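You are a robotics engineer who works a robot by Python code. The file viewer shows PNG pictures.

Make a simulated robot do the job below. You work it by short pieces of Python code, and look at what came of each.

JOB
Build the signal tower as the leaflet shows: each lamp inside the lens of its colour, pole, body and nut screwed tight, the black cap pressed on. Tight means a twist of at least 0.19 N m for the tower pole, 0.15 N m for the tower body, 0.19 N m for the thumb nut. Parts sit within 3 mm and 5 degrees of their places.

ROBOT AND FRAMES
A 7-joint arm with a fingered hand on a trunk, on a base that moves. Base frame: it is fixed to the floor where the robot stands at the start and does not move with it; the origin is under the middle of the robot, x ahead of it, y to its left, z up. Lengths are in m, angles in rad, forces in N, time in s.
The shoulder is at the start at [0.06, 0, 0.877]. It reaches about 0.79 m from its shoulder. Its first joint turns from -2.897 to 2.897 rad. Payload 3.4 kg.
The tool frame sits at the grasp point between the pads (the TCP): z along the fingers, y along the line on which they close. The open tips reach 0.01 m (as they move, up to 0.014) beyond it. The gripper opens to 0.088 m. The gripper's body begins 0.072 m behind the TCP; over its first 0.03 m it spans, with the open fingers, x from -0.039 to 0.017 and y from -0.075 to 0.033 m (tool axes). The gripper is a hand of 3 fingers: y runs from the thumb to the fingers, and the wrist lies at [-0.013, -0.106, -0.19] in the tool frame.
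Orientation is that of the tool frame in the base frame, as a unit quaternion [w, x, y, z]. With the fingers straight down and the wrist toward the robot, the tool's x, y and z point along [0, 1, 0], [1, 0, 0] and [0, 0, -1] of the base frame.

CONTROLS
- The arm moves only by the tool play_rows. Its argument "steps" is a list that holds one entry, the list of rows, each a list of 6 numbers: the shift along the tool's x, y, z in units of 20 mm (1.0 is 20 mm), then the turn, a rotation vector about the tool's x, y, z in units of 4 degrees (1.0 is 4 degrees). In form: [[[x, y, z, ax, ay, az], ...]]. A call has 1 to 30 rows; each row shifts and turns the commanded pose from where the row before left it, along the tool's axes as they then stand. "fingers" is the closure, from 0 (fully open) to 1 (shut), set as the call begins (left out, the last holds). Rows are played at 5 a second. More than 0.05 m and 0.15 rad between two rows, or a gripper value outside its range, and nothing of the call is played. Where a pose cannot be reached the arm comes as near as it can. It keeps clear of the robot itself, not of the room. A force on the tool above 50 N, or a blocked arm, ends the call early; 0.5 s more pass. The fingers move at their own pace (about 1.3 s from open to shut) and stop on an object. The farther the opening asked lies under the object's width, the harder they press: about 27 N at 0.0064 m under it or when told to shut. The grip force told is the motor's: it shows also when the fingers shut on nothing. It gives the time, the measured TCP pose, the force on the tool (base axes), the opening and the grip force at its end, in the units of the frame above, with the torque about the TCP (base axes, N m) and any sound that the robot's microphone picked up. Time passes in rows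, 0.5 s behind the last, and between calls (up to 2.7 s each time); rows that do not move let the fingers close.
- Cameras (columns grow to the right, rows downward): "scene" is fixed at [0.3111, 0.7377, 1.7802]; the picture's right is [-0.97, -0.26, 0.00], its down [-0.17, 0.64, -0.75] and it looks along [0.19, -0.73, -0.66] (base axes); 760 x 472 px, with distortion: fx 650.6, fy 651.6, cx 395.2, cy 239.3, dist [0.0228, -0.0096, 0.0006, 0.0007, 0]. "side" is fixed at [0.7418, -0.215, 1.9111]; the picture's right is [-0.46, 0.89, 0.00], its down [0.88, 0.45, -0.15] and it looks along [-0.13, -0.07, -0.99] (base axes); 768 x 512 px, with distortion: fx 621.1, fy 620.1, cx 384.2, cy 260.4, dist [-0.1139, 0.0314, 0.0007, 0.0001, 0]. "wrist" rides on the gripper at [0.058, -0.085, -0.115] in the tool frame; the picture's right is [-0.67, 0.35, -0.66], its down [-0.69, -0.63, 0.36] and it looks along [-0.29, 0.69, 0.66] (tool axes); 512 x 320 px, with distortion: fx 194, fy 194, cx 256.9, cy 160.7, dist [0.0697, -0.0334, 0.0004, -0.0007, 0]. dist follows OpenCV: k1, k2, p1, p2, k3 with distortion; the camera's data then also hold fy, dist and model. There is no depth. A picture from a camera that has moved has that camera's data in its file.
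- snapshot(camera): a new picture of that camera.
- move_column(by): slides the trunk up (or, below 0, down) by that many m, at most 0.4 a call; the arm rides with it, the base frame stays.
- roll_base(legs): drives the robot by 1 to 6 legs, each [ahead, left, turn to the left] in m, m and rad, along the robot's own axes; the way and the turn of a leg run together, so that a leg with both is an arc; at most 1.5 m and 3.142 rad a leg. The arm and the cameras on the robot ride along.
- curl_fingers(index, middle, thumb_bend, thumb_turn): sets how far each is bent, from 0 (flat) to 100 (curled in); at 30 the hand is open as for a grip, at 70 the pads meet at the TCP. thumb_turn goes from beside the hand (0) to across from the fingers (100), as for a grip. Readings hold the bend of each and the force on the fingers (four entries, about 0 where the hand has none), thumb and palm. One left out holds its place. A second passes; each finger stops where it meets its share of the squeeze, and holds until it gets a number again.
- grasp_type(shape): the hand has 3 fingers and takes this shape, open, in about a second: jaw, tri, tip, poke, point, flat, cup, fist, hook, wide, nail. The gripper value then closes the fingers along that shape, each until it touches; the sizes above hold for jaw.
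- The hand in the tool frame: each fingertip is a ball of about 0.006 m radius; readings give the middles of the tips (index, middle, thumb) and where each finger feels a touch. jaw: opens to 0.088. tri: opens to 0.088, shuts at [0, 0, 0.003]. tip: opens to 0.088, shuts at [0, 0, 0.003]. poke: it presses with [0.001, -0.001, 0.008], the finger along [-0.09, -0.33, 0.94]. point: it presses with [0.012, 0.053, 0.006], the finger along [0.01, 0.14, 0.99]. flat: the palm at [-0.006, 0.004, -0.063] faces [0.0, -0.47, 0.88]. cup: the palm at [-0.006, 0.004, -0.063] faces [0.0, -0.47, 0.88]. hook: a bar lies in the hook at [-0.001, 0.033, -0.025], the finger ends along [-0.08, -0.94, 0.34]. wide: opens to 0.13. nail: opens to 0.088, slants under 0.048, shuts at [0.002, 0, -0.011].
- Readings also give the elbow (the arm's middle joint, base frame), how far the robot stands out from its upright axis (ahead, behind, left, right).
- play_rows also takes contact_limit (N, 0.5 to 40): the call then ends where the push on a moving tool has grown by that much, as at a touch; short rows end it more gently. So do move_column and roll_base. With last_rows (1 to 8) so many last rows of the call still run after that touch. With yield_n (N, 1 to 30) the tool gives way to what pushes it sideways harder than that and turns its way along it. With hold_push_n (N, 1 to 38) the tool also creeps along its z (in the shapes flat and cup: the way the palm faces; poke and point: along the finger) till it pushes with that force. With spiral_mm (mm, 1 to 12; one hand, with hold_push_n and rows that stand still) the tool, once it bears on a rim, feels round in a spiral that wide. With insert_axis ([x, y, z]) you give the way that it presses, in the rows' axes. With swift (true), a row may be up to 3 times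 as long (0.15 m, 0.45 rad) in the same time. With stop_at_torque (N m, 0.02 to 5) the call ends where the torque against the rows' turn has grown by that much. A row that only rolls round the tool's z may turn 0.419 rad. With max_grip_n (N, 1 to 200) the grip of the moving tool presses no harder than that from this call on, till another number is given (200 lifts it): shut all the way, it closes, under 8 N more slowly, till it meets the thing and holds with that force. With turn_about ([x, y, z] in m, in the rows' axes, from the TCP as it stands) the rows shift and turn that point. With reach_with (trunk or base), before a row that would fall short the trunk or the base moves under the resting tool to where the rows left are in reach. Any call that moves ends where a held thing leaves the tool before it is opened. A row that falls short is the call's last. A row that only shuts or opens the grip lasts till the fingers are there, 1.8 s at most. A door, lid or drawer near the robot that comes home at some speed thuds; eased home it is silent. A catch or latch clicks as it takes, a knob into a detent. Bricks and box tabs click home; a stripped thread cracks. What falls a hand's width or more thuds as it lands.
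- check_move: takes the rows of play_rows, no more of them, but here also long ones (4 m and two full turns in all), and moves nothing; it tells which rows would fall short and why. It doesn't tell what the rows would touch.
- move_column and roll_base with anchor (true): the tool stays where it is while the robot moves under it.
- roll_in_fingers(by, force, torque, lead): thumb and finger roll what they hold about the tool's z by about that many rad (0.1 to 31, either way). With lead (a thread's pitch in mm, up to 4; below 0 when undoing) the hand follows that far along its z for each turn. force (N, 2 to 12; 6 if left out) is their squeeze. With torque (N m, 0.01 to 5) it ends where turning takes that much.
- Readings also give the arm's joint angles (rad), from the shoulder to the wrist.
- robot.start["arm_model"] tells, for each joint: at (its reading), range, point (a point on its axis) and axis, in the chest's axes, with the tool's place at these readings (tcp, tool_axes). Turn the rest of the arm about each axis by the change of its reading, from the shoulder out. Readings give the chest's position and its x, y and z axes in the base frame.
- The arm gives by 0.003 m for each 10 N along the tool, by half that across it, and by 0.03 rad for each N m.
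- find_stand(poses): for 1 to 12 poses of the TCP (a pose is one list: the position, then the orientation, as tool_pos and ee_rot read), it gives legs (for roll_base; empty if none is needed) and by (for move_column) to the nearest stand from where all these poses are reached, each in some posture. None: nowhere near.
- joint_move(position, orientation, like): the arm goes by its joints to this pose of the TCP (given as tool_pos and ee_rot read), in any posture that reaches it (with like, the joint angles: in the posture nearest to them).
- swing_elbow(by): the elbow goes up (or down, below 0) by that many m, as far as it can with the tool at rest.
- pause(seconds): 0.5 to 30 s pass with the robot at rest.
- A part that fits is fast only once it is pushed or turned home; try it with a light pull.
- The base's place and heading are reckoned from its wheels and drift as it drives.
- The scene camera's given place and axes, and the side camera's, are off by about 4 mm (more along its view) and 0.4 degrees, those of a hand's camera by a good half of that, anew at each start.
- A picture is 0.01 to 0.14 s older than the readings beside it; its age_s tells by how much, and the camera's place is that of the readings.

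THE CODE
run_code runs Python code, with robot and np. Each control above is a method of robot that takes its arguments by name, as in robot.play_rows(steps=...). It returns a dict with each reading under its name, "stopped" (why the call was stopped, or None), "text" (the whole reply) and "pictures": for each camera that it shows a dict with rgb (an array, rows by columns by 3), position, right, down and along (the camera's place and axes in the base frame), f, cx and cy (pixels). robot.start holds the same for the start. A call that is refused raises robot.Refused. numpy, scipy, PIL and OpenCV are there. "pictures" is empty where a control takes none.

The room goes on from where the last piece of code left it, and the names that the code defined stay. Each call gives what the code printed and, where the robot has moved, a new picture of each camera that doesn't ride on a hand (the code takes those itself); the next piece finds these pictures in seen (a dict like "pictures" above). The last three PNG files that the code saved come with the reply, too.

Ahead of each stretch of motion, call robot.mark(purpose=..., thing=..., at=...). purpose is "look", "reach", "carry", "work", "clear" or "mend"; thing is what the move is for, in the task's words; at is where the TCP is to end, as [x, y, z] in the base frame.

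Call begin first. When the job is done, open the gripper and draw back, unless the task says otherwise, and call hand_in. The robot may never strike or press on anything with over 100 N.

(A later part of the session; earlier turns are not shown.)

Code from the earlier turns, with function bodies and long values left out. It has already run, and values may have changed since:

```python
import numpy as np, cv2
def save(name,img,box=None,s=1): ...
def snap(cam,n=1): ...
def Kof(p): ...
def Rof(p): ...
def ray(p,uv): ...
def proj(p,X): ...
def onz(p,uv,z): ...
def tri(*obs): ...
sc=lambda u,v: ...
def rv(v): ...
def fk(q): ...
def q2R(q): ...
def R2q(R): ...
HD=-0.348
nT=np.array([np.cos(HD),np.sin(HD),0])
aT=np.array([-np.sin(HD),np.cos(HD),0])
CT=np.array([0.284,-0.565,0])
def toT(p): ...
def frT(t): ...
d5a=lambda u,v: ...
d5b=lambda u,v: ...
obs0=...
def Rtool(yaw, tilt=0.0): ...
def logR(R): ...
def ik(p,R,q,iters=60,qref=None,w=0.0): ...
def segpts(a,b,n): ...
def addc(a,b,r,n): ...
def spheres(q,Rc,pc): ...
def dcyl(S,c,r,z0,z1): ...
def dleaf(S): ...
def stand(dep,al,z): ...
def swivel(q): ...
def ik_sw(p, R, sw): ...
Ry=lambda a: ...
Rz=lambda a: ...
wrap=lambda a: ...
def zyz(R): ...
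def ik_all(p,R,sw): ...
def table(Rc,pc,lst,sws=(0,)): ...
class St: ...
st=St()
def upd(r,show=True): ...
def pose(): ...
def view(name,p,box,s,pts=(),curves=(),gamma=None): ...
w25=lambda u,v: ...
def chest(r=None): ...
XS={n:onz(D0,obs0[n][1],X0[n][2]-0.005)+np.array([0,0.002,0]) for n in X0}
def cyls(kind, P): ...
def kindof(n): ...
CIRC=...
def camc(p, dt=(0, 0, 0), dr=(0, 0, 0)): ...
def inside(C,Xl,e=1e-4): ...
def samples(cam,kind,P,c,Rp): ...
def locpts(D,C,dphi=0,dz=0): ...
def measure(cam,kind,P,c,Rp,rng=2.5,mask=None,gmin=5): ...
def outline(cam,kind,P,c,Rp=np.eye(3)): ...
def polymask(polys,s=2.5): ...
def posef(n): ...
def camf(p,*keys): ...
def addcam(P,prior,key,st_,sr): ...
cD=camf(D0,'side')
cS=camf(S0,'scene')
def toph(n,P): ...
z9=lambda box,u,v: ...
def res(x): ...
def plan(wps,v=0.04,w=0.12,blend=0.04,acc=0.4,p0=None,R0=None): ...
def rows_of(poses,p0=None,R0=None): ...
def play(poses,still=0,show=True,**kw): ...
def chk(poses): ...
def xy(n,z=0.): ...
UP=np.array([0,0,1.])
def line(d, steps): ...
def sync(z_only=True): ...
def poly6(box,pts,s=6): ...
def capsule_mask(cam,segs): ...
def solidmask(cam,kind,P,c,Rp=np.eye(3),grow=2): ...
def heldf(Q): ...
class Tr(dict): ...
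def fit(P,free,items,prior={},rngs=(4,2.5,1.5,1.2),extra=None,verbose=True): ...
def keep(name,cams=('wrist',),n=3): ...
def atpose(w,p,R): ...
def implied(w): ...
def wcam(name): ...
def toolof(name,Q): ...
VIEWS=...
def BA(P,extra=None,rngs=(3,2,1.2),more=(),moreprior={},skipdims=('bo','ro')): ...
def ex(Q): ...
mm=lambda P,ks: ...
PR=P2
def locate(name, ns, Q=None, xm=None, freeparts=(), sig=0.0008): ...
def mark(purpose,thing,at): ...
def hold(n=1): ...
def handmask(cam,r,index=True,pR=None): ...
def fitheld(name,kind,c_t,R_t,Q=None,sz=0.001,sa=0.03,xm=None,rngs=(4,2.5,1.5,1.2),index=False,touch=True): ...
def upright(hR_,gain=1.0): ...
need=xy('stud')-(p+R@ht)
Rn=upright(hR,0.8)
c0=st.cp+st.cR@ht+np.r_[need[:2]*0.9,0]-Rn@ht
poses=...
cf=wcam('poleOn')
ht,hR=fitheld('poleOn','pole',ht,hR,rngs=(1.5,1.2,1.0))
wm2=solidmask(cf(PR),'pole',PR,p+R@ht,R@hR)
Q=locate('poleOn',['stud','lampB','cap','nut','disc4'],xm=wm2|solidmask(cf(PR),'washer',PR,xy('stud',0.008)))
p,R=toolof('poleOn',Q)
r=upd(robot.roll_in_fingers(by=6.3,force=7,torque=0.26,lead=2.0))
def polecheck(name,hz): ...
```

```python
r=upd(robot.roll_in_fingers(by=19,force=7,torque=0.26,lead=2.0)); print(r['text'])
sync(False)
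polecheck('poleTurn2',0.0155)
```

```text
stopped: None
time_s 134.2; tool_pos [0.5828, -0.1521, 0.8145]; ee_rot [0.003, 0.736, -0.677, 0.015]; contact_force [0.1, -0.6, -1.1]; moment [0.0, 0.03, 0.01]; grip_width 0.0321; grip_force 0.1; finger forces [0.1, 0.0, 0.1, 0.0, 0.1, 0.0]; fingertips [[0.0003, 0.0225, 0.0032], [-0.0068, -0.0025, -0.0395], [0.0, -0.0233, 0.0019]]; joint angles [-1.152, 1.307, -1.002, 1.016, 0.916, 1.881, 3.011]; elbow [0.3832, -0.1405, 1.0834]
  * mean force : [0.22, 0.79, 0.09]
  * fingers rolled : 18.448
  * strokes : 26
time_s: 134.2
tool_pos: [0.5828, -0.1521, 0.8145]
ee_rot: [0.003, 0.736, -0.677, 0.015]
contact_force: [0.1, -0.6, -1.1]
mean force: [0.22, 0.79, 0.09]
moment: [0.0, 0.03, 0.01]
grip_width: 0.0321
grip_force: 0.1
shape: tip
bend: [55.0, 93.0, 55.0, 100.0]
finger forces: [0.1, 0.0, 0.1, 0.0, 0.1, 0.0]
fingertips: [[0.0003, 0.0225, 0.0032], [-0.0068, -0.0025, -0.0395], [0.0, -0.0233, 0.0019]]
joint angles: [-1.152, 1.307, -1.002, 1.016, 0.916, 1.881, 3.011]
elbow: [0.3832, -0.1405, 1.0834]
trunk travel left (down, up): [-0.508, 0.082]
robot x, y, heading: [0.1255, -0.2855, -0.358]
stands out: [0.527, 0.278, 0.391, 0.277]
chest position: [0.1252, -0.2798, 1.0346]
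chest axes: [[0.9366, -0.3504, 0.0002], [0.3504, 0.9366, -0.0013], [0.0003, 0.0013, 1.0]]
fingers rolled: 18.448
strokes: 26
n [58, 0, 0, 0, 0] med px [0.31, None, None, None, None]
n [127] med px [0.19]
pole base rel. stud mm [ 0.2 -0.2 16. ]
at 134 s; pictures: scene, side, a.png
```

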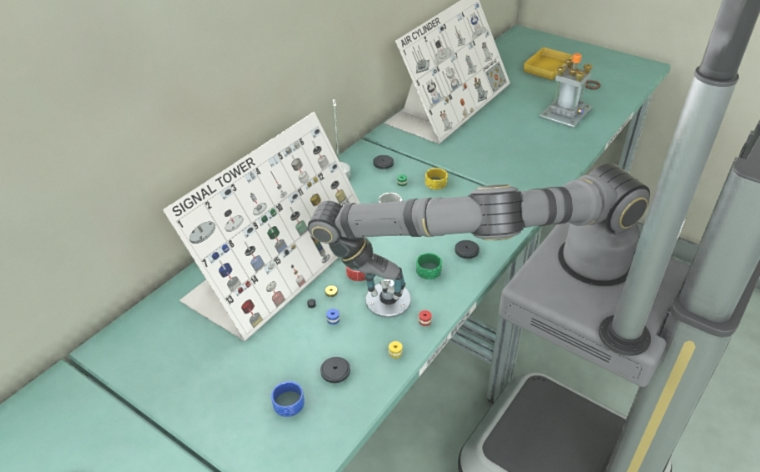

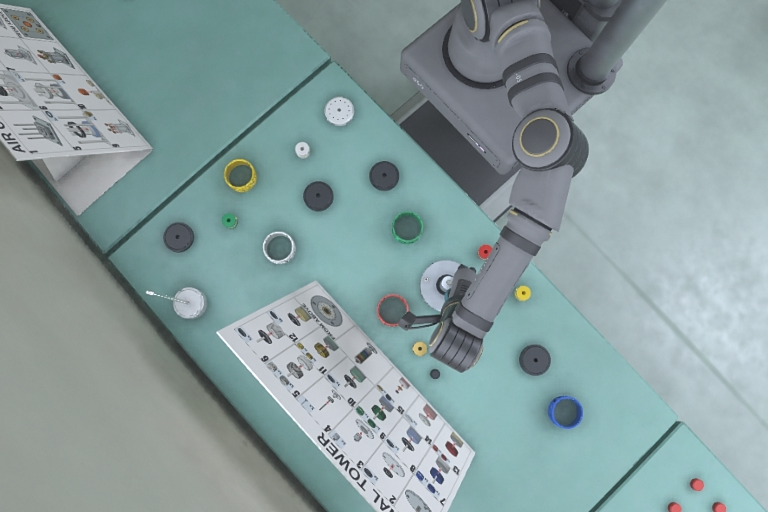

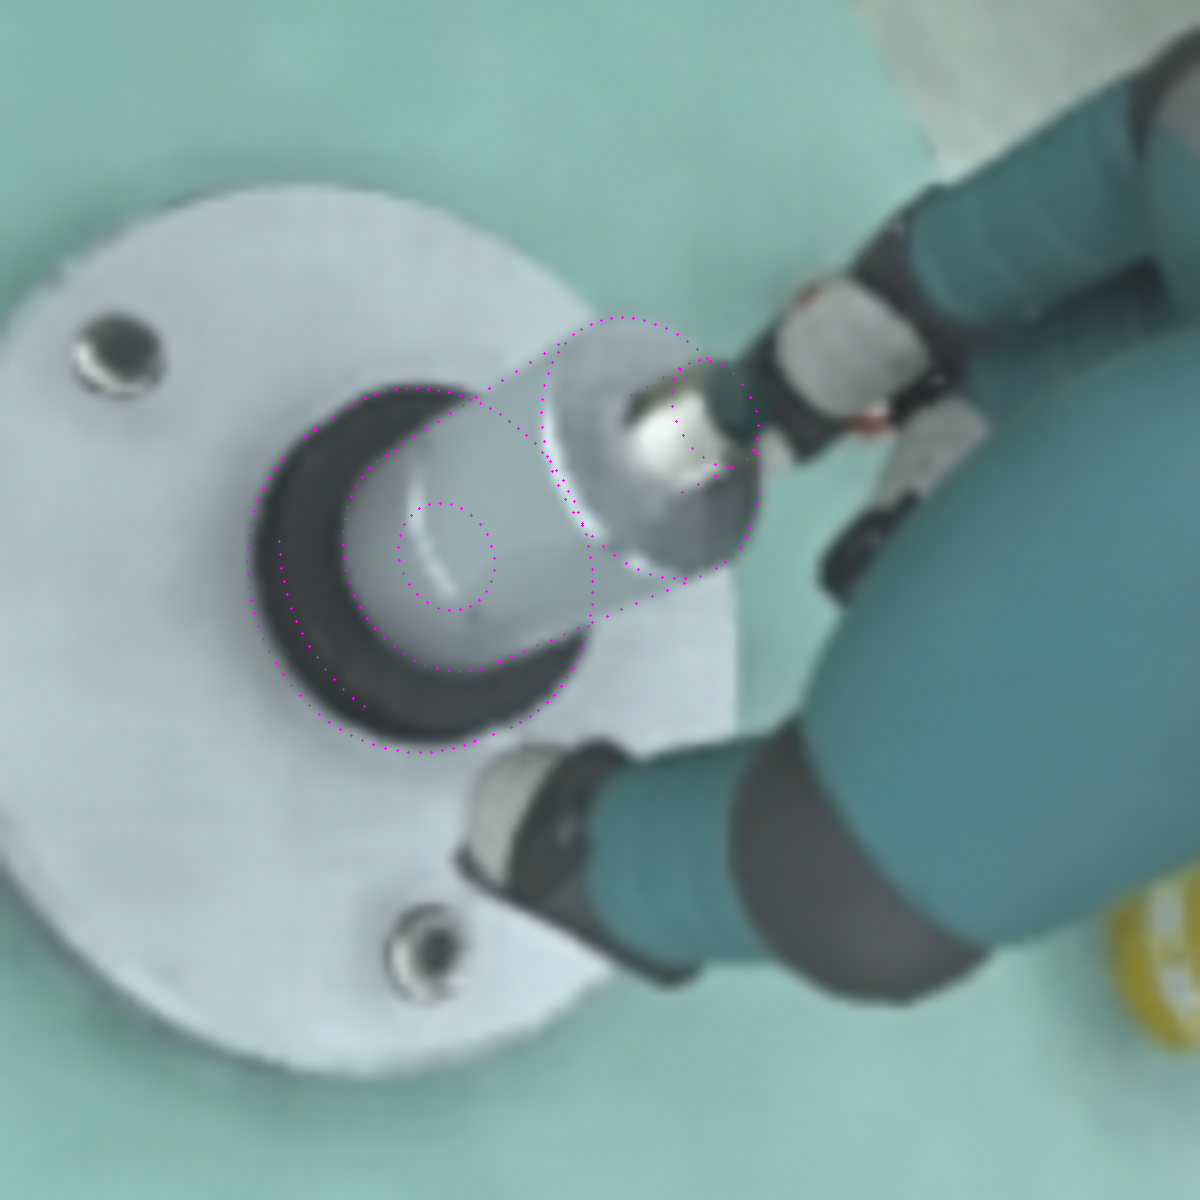

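```python
def yawof(R): return np.degrees(wrap(np.arctan2(R[1,1],R[0,1])-HD))
Q=locate('poleTurn2',['stud'],xm=solidmask(wcam('poleTurn2')(PR),'pole',PR,xy('stud',0.016),grow=5)|solidmask(wcam('poleTurn2')(PR),'washer',PR,xy('stud',0.008)))
p,R=toolof('poleTurn2',Q); print(p,yawof(R),R.T@(xy('stud',0.034)-p))
st.cp,st.cR=p.copy(),R.copy()
y0=yawof(R); yc=np.array([0.0003,-0.002,0]); zc=0.0385
ys=np.r_[y0+2,y0+6,np.linspace(y0+13,-20,16),-15,-12]
poses=[]
for i,y_ in enumerate(ys):
    Rr=Rtool(HD+np.radians(y_)); c=xy('stud',zc)-Rr@yc
    poses.append(((c+st.cp)/2 if i==0 else c,Rr))
print(np.round(ys)); ok=chk(poses)
mark('work','tower pole',poses[-1][0])
if ok:
    r=play(poses,fingers=0.5,max_grip_n=200)
    polecheck('poleTurn3',0.0155)
```

```text
n [58] med px [0.31]
[ 0.5831 -0.1531  0.8153] -155.24725872798294 [0.0145 0.0022 0.0004]
[-153. -149. -142. -134. -126. -118. -110. -101.  -93.  -85.  -77.  -69.  -61.  -53.  -44.  -36.  -28.  -20.  -15.  -12.]
every row is in reach
stopped: None
time_s 138.7; tool_pos [0.5826, -0.1681, 0.8213]; ee_rot [0.001, 0.873, 0.487, 0.002]; contact_force [-1.2, -3.1, 1.6]; moment [0.06, -0.01, 0.01]; grip_width 0.044; grip_force 0.1; finger forces [0.0, 3.2, 0.0, 0.0, 0.1, 0.1]; fingertips [[0.0002, 0.0284, 0.0028], [-0.0073, -0.004, -0.0383], [0.0, -0.0287, 0.002]]; joint angles [-1.77, 0.799, -1.002, 2.066, 0.148, 0.314, 1.091]; elbow [0.2417, -0.1084, 1.2046]
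  * touch : [None, [-0.0043, 0.0005, -0.0207], None]
  * joints allow a turn about the tool's z of : [2.618, -1.047]
rows 20 meas-cmd mm [-1.1  1.   1.5] mrad [ 0.2 -4.5  4.3]
n [65, 99, 44, 68, 0] med px [0.38, 0.17, 0.13, 0.2, None]
n [103] med px [0.26]
pole base rel. stud mm [-0.1  0.1 15.5]
at 139 s; pictures: scene, side, a.png
```

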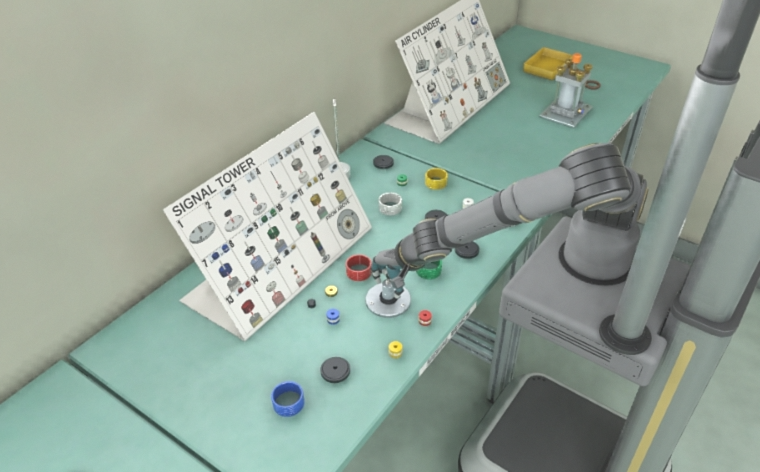

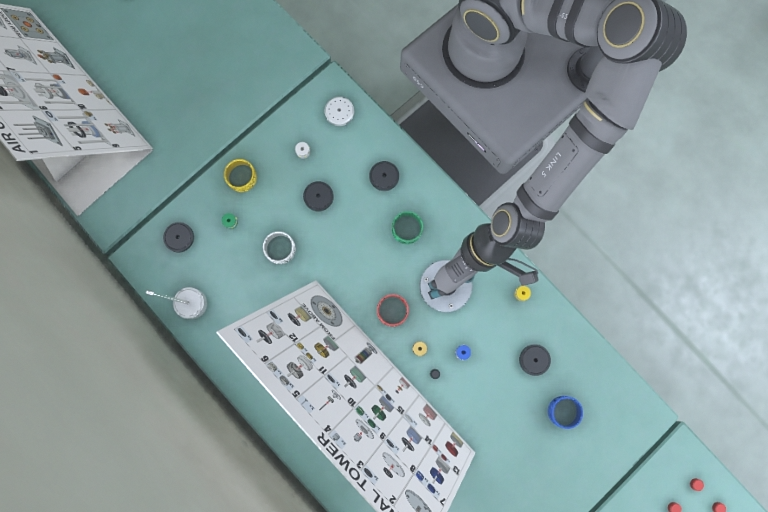

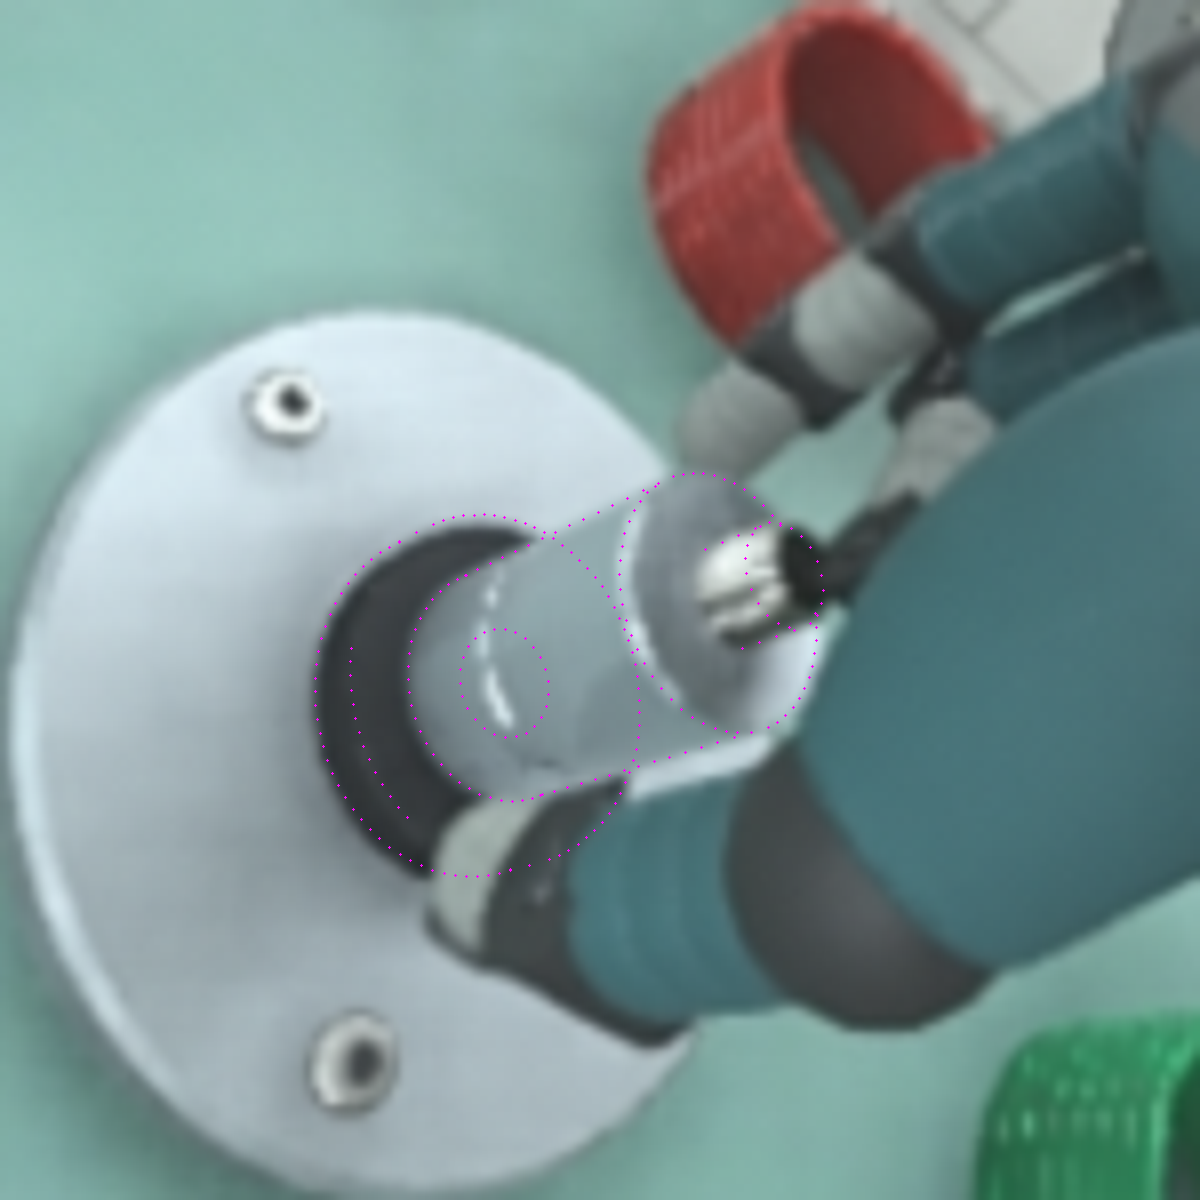

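```python
Q=locate('poleTurn3',['stud','lampB','cap','nut'],xm=solidmask(wcam('poleTurn3')(PR),'pole',PR,xy('stud',0.016),grow=5)|solidmask(wcam('poleTurn3')(PR),'washer',PR,xy('stud',0.008)))
p,R=toolof('poleTurn3',Q); print('true-cmd',p-st.cp,'pole in tool',R.T@(xy('stud',0.034)-p))
r=play(line(UP,[0.003,0.003]))
r=play([],still=2,fingers=1.0,max_grip_n=200)
```

```text
n [64, 99, 44, 68] med px [0.39, 0.18, 0.13, 0.2]
true-cmd [-0.0002  0.0016  0.0009] pole in tool [-0.001  -0.001   0.0054]
stopped: None
time_s 139.7; tool_pos [0.584, -0.1671, 0.8246]; ee_rot [0.001, 0.875, 0.485, 0.0]; contact_force [-0.5, 0.2, -0.4]; moment [0.0, 0.0, 0.01]; grip_width 0.044; grip_force 0.1; finger forces [0.0, 0.0, 0.1, 0.1, 0.0, 0.1]; fingertips [[0.0002, 0.0284, 0.0028], [-0.0073, -0.004, -0.0383], [0.0, -0.0287, 0.002]]; joint angles [-1.773, 0.791, -1.012, 2.059, 0.141, 0.332, 1.089]; elbow [0.2435, -0.1119, 1.2071]
  * joints allow a turn about the tool's z of : [2.618, -0.873]
rows 2 meas-cmd mm [ 0.3  2.  -1.2] mrad [-1.7 -1.  -1.1]
stopped: None
time_s 141.7; tool_pos [0.5842, -0.1667, 0.8246]; ee_rot [0.001, 0.875, 0.485, 0.0]; contact_force [0.7, 2.7, -0.8]; moment [-0.01, 0.04, 0.05]; grip_width 0.0157; grip_force 26.7; finger forces [25.9, 0.0, 0.1, 0.0, 26.6, 0.0]; fingertips [[0.0002, 0.0115, 0.0023], [-0.0065, -0.0037, -0.0449], [0.0003, -0.0179, 0.0021]]; joint angles [-1.772, 0.791, -1.011, 2.059, 0.143, 0.33, 1.089]; elbow [0.2435, -0.1119, 1.2071]
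  * mean force : [0.34, 0.59, -0.04]
  * touch : [[0.0008, 0.0095, 0.0034], None, [0.0001, -0.0139, 0.0018]]
  * joints allow a turn about the tool's z of : [2.618, -0.873]
rows 2 meas-cmd mm [ 0.5  2.4 -1.2] mrad [-1.7 -1.  -1.1]
at 142 s; pictures: scene, side
```

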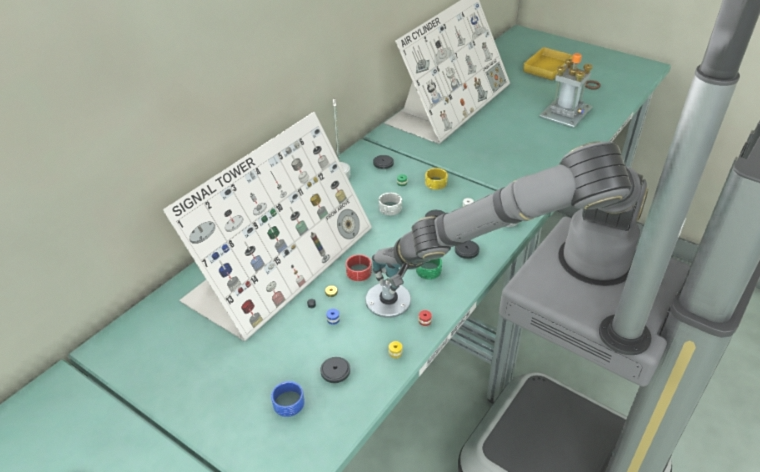

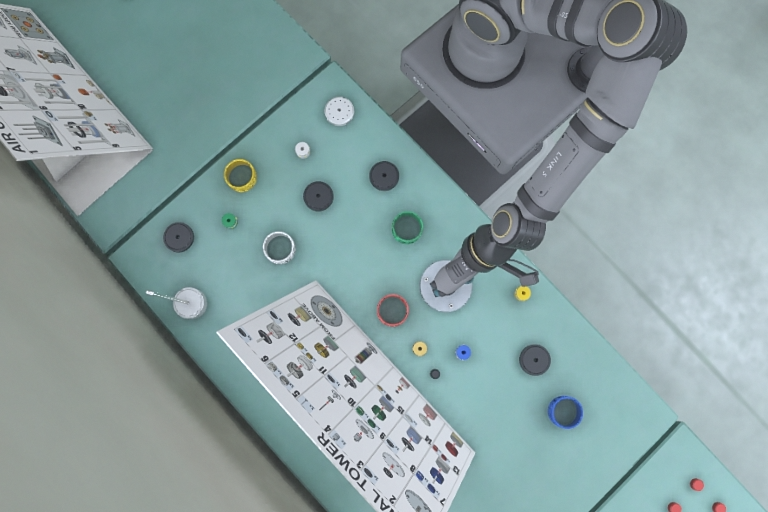

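```python
def resync_yaw(c_t):
    # after a torque stop: keep the axis point, take the yaw from the reading
    p,R=pose(); c=st.cp+st.cR@c_t; dy=logR(R@st.cR.T)[2]; st.cR=rv(UP*dy)@st.cR; st.cp=c-st.cR@c_t
c_t=np.array([0.0004,-0.0022,0])
y0=yawof(pose()[1])
r=upd(robot.play_rows(steps=[[[0,0,0,0,0,0.6]]*22],turn_about=[float(v) for v in c_t],stop_at_torque=0.26)); resync_yaw(c_t)
print('turned',yawof(pose()[1])-y0); print(r['text'].split('\n')[-1])
```

```text
stopped: stopped in row 14: the torque grew by the amount asked; the commanded pose is now the measured one
time_s 146.2; tool_pos [0.5838, -0.1692, 0.8262]; ee_rot [0.002, 0.971, 0.24, 0.0]; contact_force [0.3, 0.1, -0.4]; moment [-0.01, -0.01, 0.31]; grip_width 0.0143; grip_force 26.6; finger forces [28.9, 0.0, 0.1, 0.0, 28.3, 0.0]; fingertips [[0.0012, 0.013, 0.0031], [-0.0068, -0.0024, -0.0491], [-0.001, -0.0166, 0.0018]]; joint angles [-1.772, 1.007, -1.079, 1.817, 0.276, 0.794, 1.473]; elbow [0.2475, -0.0835, 1.1602]
  * touch : [[0.0012, 0.009, 0.0027], None, [-0.0015, -0.0139, 0.0018]]
  * joints allow a turn about the tool's z of : [2.094, -1.396]
  * stopped in row 14 : the torque grew by the amount asked; the commanded pose is now the measured one
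turned -30.231060043049258
stopped in row 14: the torque grew by the amount asked; the commanded pose is now the measured one
at 146 s; pictures: scene, side
```

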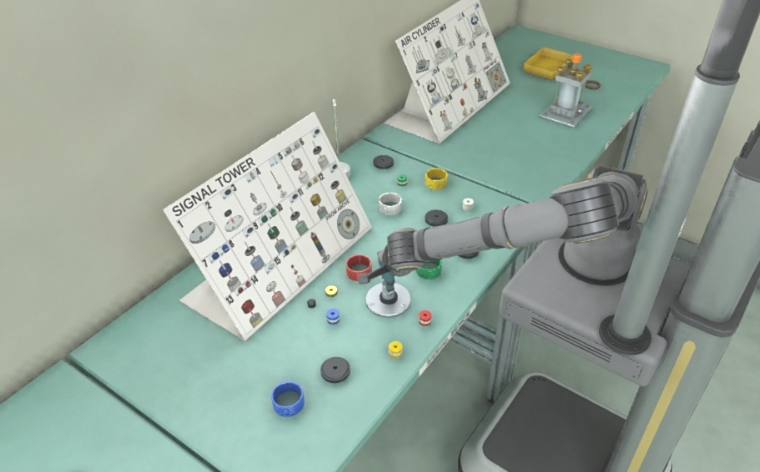

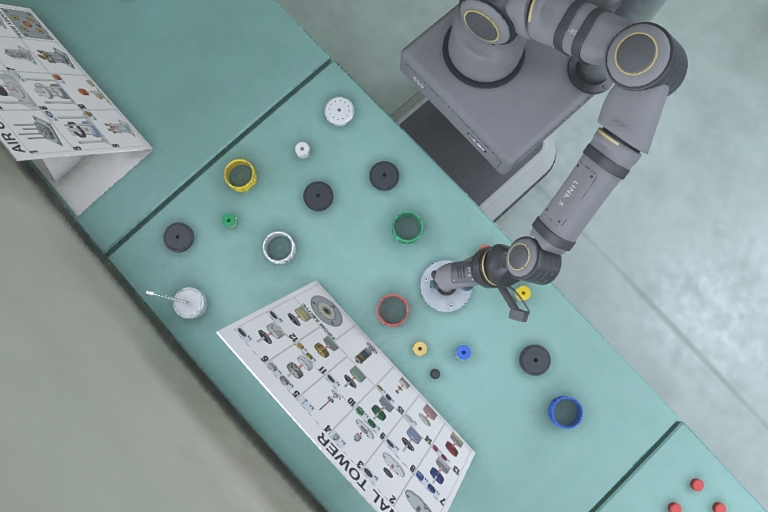

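```python
PR['po_z']=0.0153
tip=tri((cD(PR),obs0['rod'][1]),(cS(PR),obs0['rod'][0]),(wcam('prePole')(PR),(1464/3-.5,338/3-.5))); print(tip)
PR['rod_x'],PR['rod_y']=tip[0][:2]; PR['ro_h']=tip[0][2]-PR['zt']
Q=fit(PR,['rod_x','rod_y','bo_r','bo_h'],[(cD,'rod',posef('rod'),None)],{'rod_x':0.002,'rod_y':0.002,'bo_r':0.002,'bo_h':0.003},rngs=(2,1.2)); print(mm(Q,['rod_x','rod_y','bo_r','bo_h','ro_h']))
view('a.png',cD(Q),(140,275,220,330),14,curves=[outline(cD(Q),'rod',Q,posef('rod')(Q)[0])])
PR.update({k_:Q[k_] for k_ in ['rod_x','rod_y']})
# leaflet edge in the calibrated frame
LB=tri((cS(PR),(371.5,226.5)),(cD(PR),(315.5,280.5)))[0]; LT=tri((cS(PR),(314,111.5)),(cD(PR),(216.5,332)))[0]; LL=tri((cS(PR),(244.5,340)),(cD(PR),(475,452.5)))[0]
print(toT(LB),toT(LT),toT(LL),toT(xy('rod')))
def dleaf(S):
    t=np.c_[(S[:,:3]-CT)@nT,(S[:,:3]-CT)@aT,S[:,2]]
    a=toT(LB)[[0,2]]; b=toT(LT)[[0,2]]; v=b-a
    s=np.clip(((t[:,[0,2]]-a)@v)/(v@v),0,1); d=np.linalg.norm(t[:,[0,2]]-(a+s[:,None]*v),axis=1)
    v2=np.array([a[0]+0.2,a[1]])-b; s=np.clip(((t[:,[0,2]]-b)@v2)/(v2@v2),0,1); d=np.minimum(d,np.linalg.norm(t[:,[0,2]]-(b+s[:,None]*v2),axis=1))
    da=np.maximum(np.maximum(toT(LB)[1]-t[:,1],t[:,1]-toT(LL)[1]),0)
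    return np.hypot(d,da)-S[:,3]
HAND=[]
addc([0.0,0.042,-0.005],[0.0,0.05,-0.035],0.011,3); addc([-0.003,0.045,-0.045],[-0.003,0.035,-0.07],0.016,3); addc([0,-0.048,-0.003],[0,-0.047,-0.035],0.01,3); addc([0.0,-0.04,-0.045],[0.0,-0.03,-0.07],0.015,3); addc([-0.008,0.005,-0.027],[-0.008,0.02,-0.03],0.007,2)
addc([-0.009,0.012,-0.085],[-0.012,-0.04,-0.112],0.028,4); addc([-0.0127,-0.055,-0.122],[-0.0127,-0.085,-0.162],0.042,3); addc([-0.0127,-0.1059,-0.1898],[-0.0127,-0.1059,-0.1898],0.056,1); addc([0.062,-0.094,-0.124],[0.03,-0.085,-0.14],0.022,2)
HAND=np.array(HAND)
TOWER={'h':0.051,'r':0.013,'rod':0.059}   # heights over the table
LOOSE=set(XS)-{'washer','pole','stud'}
def clear(poses,sws=None,skip=(),tower=True,verbose=True):
    Rc,pc=chest(); q=np.array(st.r['joint angles']); sw0=swivel(q); out={}
    for sw in (sws if sws is not None else [np.degrees(sw0)]):
        best={}; miss=0
        for i,(p_,R_) in enumerate(poses):
            qs=ik_all(Rc.T@(p_-pc),Rc.T@R_,np.radians(sw))
            if not qs: miss+=1; continue
            S=spheres(qs[0],Rc,pc); d={'leaf':dleaf(S)}
            if tower: d['tower']=dcyl(S,xy('stud'),TOWER['r'],0,PR['zt']+TOWER['h']); d['trod']=dcyl(S,xy('stud'),0.003,0,PR['zt']+TOWER['rod'])
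            for n in LOOSE:
                if n in skip: continue
                d[n]=np.min([dcyl(S,xy(n),ro,0,PR['zt']+z1) for ri,ro,z0,z1 in cyls(kindof(n),PR)],0)
            for k_,v in d.items():
                if k_ not in best or v.min()<best[k_][0]: best[k_]=(v.min(),i,int(v.argmin()))
        out[sw]=best
        if verbose: print('sw %d miss %d:'%(sw,miss),', '.join('%s %d(row %d,s%d)'%(k_,v[0]*1e3,v[1],v[2]) for k_,v in sorted(best.items(),key=lambda kv:kv[1][0])[:5]))
    return out
sync(False); print(np.degrees(swivel(np.array(st.r['joint angles']))),yawof(st.cR),len(HAND))
TILT=np.radians(32)
Rb=Rtool(HD+np.radians(-42),TILT); gb=xy('rod',0.0155); pre=gb-0.07*Rb[:,2]
poses=hold()+plan([(st.cp+UP*0.06,None),(frT([0.25,0.17,0.89]),Rb),(pre,Rb)],v=0.04,blend=0.06)
clear(poses+[(gb,Rb)],sws=[0,30,60]); chk(poses+[(gb,Rb)]); print(len(poses))
```

```text
(array([ 0.825 , -0.5633,  1.0047]), [np.float64(0.0005839201909017835), np.float64(0.0015028581608708754), np.float64(0.0014481153750869336)])
n [112] med px [0.17]
{'rod_x': 825.4, 'rod_y': -564.6, 'bo_r': 28.0, 'bo_h': 21.8, 'ro_h': np.float64(223.4)}
[0.3123 0.3082 0.7864] [0.4619 0.3089 1.0444] [0.3102 0.7271 0.7857] [0.5088 0.185  0.7813]
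48.2069483537574 -42.2941259329354 24
sw 0 miss 0: rod 1(row 18,s12), trod 7(row 0,s12), tower 13(row 0,s12), lensR 36(row 0,s0), lampR 51(row 0,s6)
sw 30 miss 0: rod 1(row 18,s12), trod 7(row 0,s12), tower 14(row 0,s12), lensR 36(row 0,s0), lampR 51(row 0,s6)
sw 60 miss 0: rod 1(row 18,s12), trod 7(row 0,s12), tower 14(row 0,s12), lensR 36(row 0,s0), lampR 51(row 0,s6)
every row is in reach
18
at 146 s; pictures: scene, side, a.png
```

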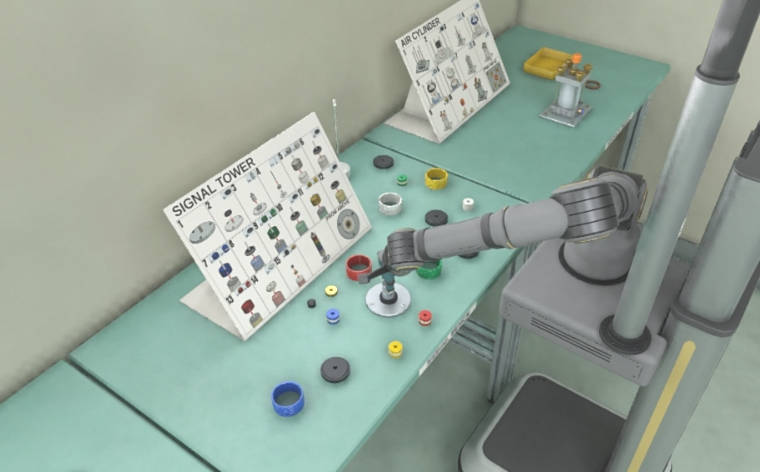

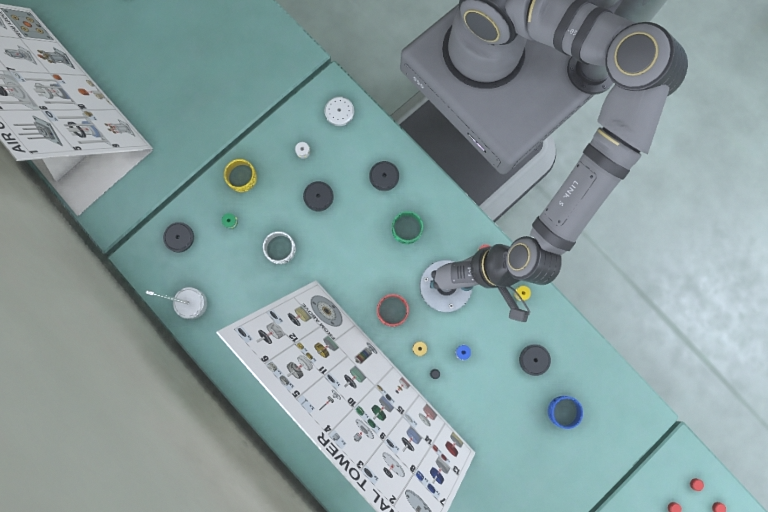

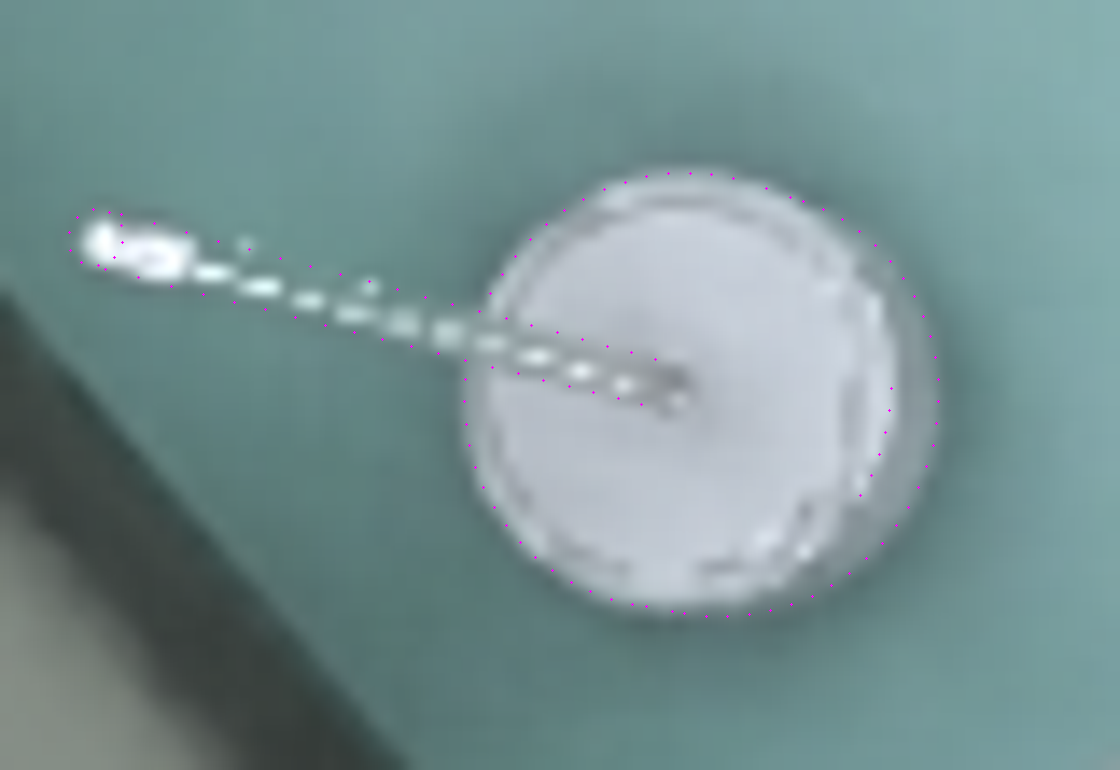

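```python
mark('reach','tower body',gb)
r=play(hold()+poses,fingers=0.0)
upd(robot.grasp_type(shape='jaw'))
k=keep('preBody'); cf=wcam('preBody')
Q=locate('preBody',['lensW'],freeparts=['rod']); p,R=toolof('preBody',Q)
print('true-cmd',np.round((p-st.cp)*1e3,1),'moved',(posef('rod')(Q)[0]-xy('rod'))*1e3)
view('a.png',cf(Q),(0,0,512,320),3,curves=[outline(cf(Q),kindof(n),Q,posef(n)(Q)[0]) for n in ['rod','disc1']])
```

```text
stopped: None
time_s 152.3; tool_pos [0.7913, -0.5818, 0.8542]; ee_rot [-0.067, 0.933, 0.231, 0.268]; contact_force [0.2, 0.9, -1.1]; moment [-0.04, 0.0, 0.01]; grip_width 0.0834; grip_force 0.1; finger forces [0.0, 0.0, 0.0, 0.1, 0.1, 0.1]; fingertips [[0.0003, 0.0488, 0.0022], [-0.0078, -0.0026, -0.039], [0.0003, -0.0509, 0.0016]]; joint angles [0.339, 1.045, 0.387, 1.129, -0.946, 0.257, 1.471]; elbow [0.373, -0.4478, 1.14]
  * joints allow a turn about the tool's z of : [0.698, -0.524]
rows 19 meas-cmd mm [-1.3  0.3 -2. ] mrad [ 1.6 -0.5 -4. ]
stopped: None
time_s 153.2; tool_pos [0.7916, -0.5816, 0.8537]; ee_rot [-0.067, 0.933, 0.231, 0.268]; contact_force [-0.3, -0.4, 0.1]; moment [0.0, 0.04, 0.01]; grip_width 0.0817; grip_force 0.0; finger forces [0.1, 0.0, 0.1, 0.0, 0.0, 0.0]; fingertips [[0.0047, 0.0489, 0.0016], [-0.01, 0.0424, 0.0038], [0.0003, -0.0509, 0.0016]]; joint angles [0.339, 1.045, 0.386, 1.129, -0.944, 0.255, 1.473]; elbow [0.376, -0.4491, 1.1372]
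n [0, 178] med px [None, 0.19]
true-cmd [-1.5  1.2 -4.4] moved [0.3369 0.7834 0.    ]
at 153 s; pictures: scene, side, a.png
```

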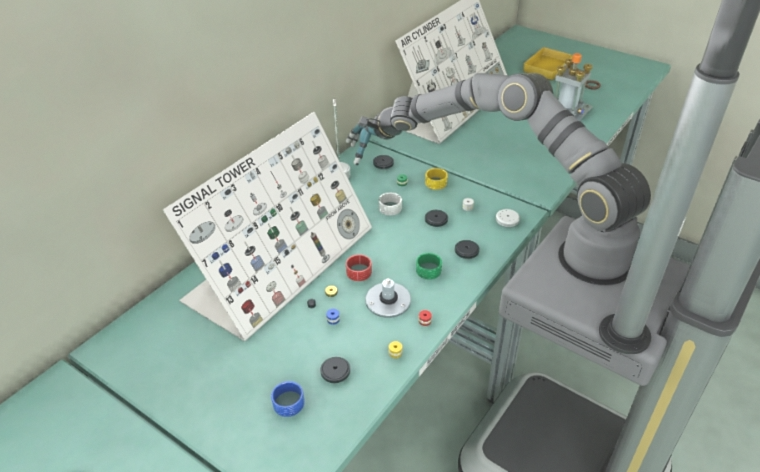

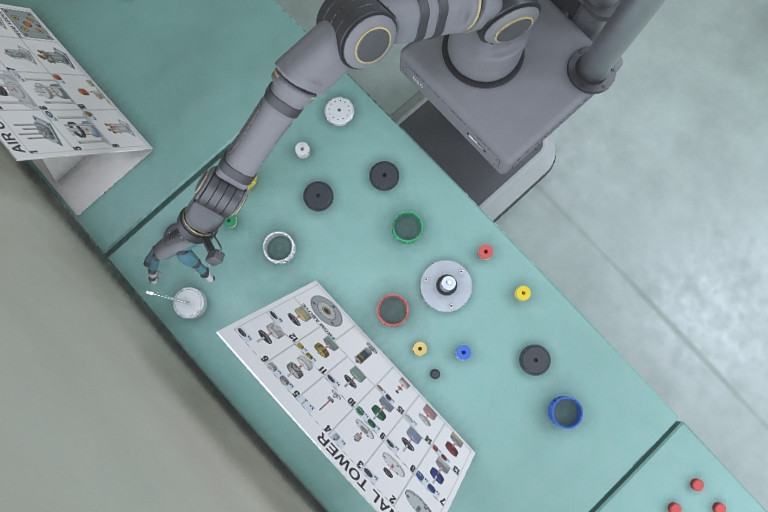

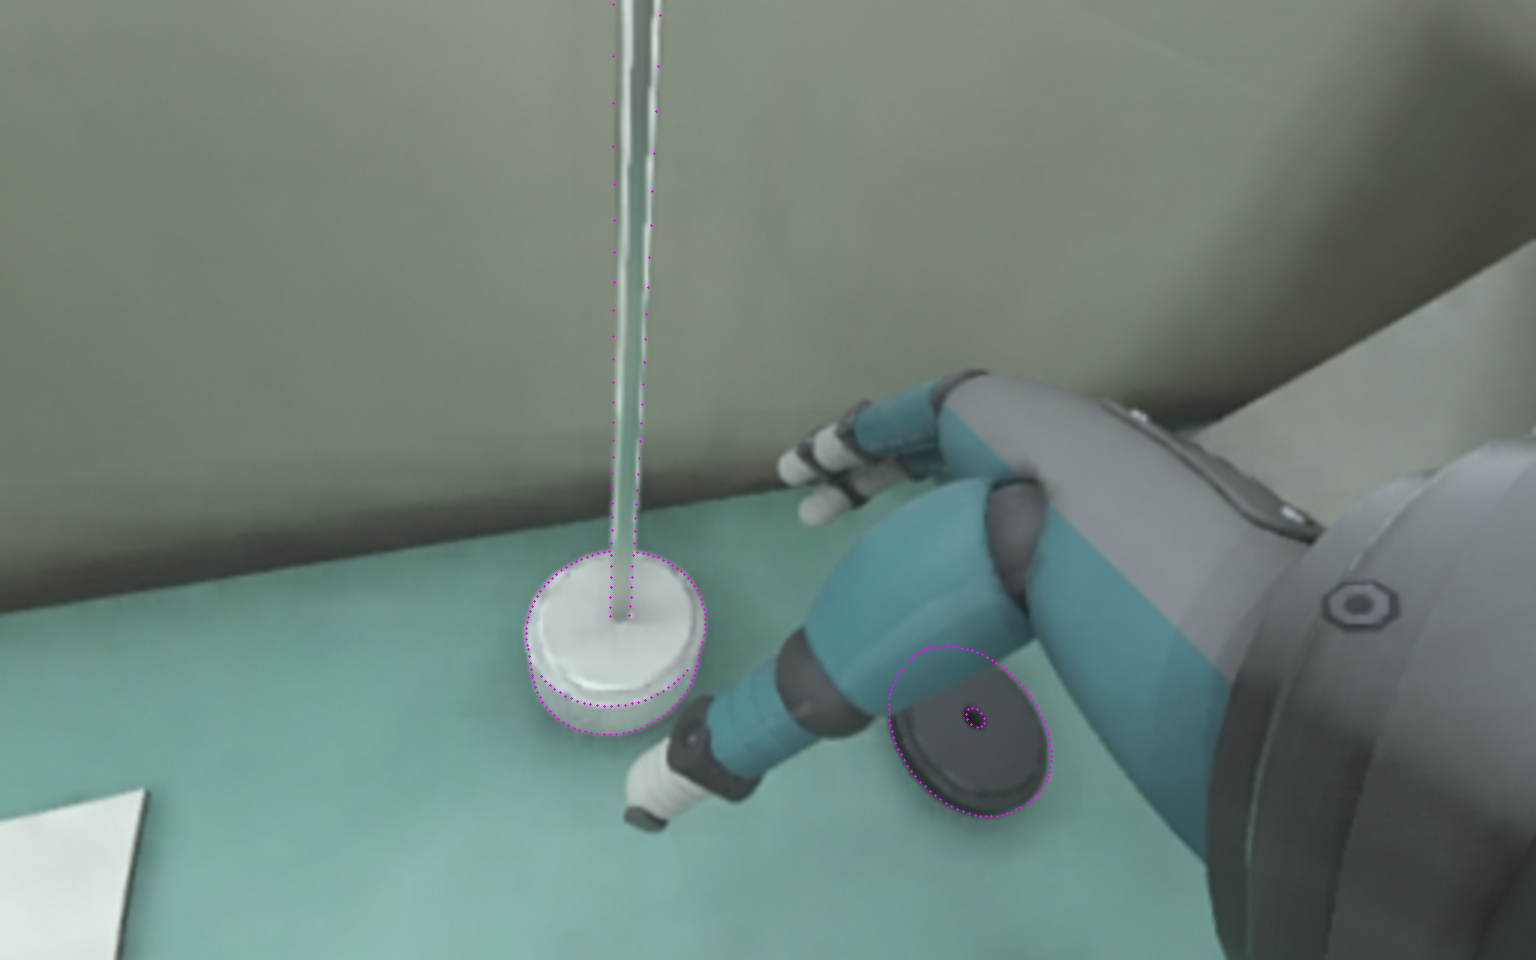

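```python
CIRC['rod']=[(0,1,2),(0,1,3),(1,1,3)]
PR.update({k_:Q[k_] for k_ in Q if k_.startswith('preBody')})
VIEWS['preBody']=['rod','disc1']
def ex(Q):
    p,R=toolof('gripWasher',Q); c=R.T@(posef('washer')(Q)[0]-p); return [(c[0]-0.0002)/0.0007,(c[1]+0.0016)/0.0005]
P2=BA(PR,ex,rngs=(2,1.2),more=[(cD,'rod',posef('rod'),None)],skipdims=(),moreprior={'po_z':1e-5,'ro_h':0.0005,'bo_h':0.002,'bo_t':0.002})
print(mm(P2,[k_ for k_ in P2 if k_.startswith('he_') or (len(k_)==4 and k_[2]=='_')]+['zt','stud_x','stud_y','rod_x','rod_y']))
p,R=toolof('preBody',P2); print('true-cmd',np.round((p-st.cp)*1e3,1),np.round(logR(R@st.cR.T)*1e3,1))
view('a.png',cf(P2),(160,150,260,260),10,curves=[outline(cf(P2),'rod',P2,posef('rod')(P2)[0])])
view('b.png',cf(P2),(160,150,260,260),10)
```

```text
n [54, 46, 47, 64, 59, 62, 54, 56, 37, 51, 72, 107, 24, 55, 129, 121, 136, 142, 147, 71, 45, 46, 67, 73, 73, 39, 42, 41, 40, 74, 100, 20, 42, 146, 157, 136, 146, 148, 51, 35, 31, 14, 67, 88, 66, 31, 40, 38, 63, 99, 261, 67, 40, 23, 102, 260, 72, 45, 22, 30, 23, 103, 75, 119, 28, 18, 98, 79, 98, 69, 83, 38, 62, 76, 45, 33, 102, 41, 206, 239, 109, 85, 59, 250, 70, 141] med px [0.14, 0.14, 0.13, 0.12, 0.1, 0.08, 0.15, 0.17, 0.15, 0.1, 0.1, 0.21, 0.06, 0.24, 0.36, 0.24, 0.21, 0.23, 0.16, 0.12, 0.31, 0.13, 0.25, 0.08, 0.07, 0.19, 0.11, 0.36, 0.19, 0.09, 0.14, 0.08, 0.28, 0.12, 0.15, 0.21, 0.28, 0.18, 0.11, 0.17, 0.35, 0.11, 0.13, 0.13, 0.28, 0.25, 0.13, 0.39, 0.33, 0.1, 0.24, 0.14, 0.12, 0.19, 0.11, 0.25, 0.18, 0.16, 0.15, 0.14, 0.18, 0.24, 0.16, 0.15, 0.11, 0.5, 0.25, 0.22, 0.19, 0.1, 0.13, 0.12, 0.17, 0.23, 0.26, 0.18, 0.45, 0.26, 0.33, 0.19, 0.32, 0.13, 0.17, 0.19, 0.08, 0.29]
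{'wa_r': 18.8, 'wa_h': 7.2, 'wa_i': 5.9, 'di_r': 27.9, 'di_s': 24.0, 'di_0': 2.8, 'di_1': 10.0, 'di_h': 12.4, 'di_i': 3.3, 'la_r': 12.8, 'la_h': 19.3, 'la_i': 3.4, 'le_r': 27.9, 'le_i': 24.9, 'le_h': 26.7, 'nu_r': 12.9, 'nu_h': 7.9, 'nu_i': 3.0, 'ca_r': 8.7, 'ca_h': 9.4, 'ba_r': 46.5, 'ba_h': 7.6, 'st_r': 4.7, 'st_h': 27.1, 'po_r': 12.3, 'po_h': 35.3, 'ps_r': 4.8, 'ps_h': 43.4, 'co_r': 26.9, 'co_h': 14.1, 'bo_r': 28.1, 'bo_h': 22.8, 'bo_s': 24.1, 'bo_t': 24.1, 'ro_r': 2.7, 'ro_h': 223.4, 'he_t0': -1.8, 'he_r0': 1.7, 'he_t1': 0.6, 'he_r1': 4.1, 'he_t2': -1.7, 'he_r2': -0.4, 'po_z': 15.3, 'zt': 781.5, 'stud_x': 582.0, 'stud_y': -168.0, 'rod_x': 825.7, 'rod_y': -564.9}
true-cmd [-1.6  0.6 -3.4] [-0.2  0.8 -3.7]
at 153 s; pictures: a.png, b.png
```

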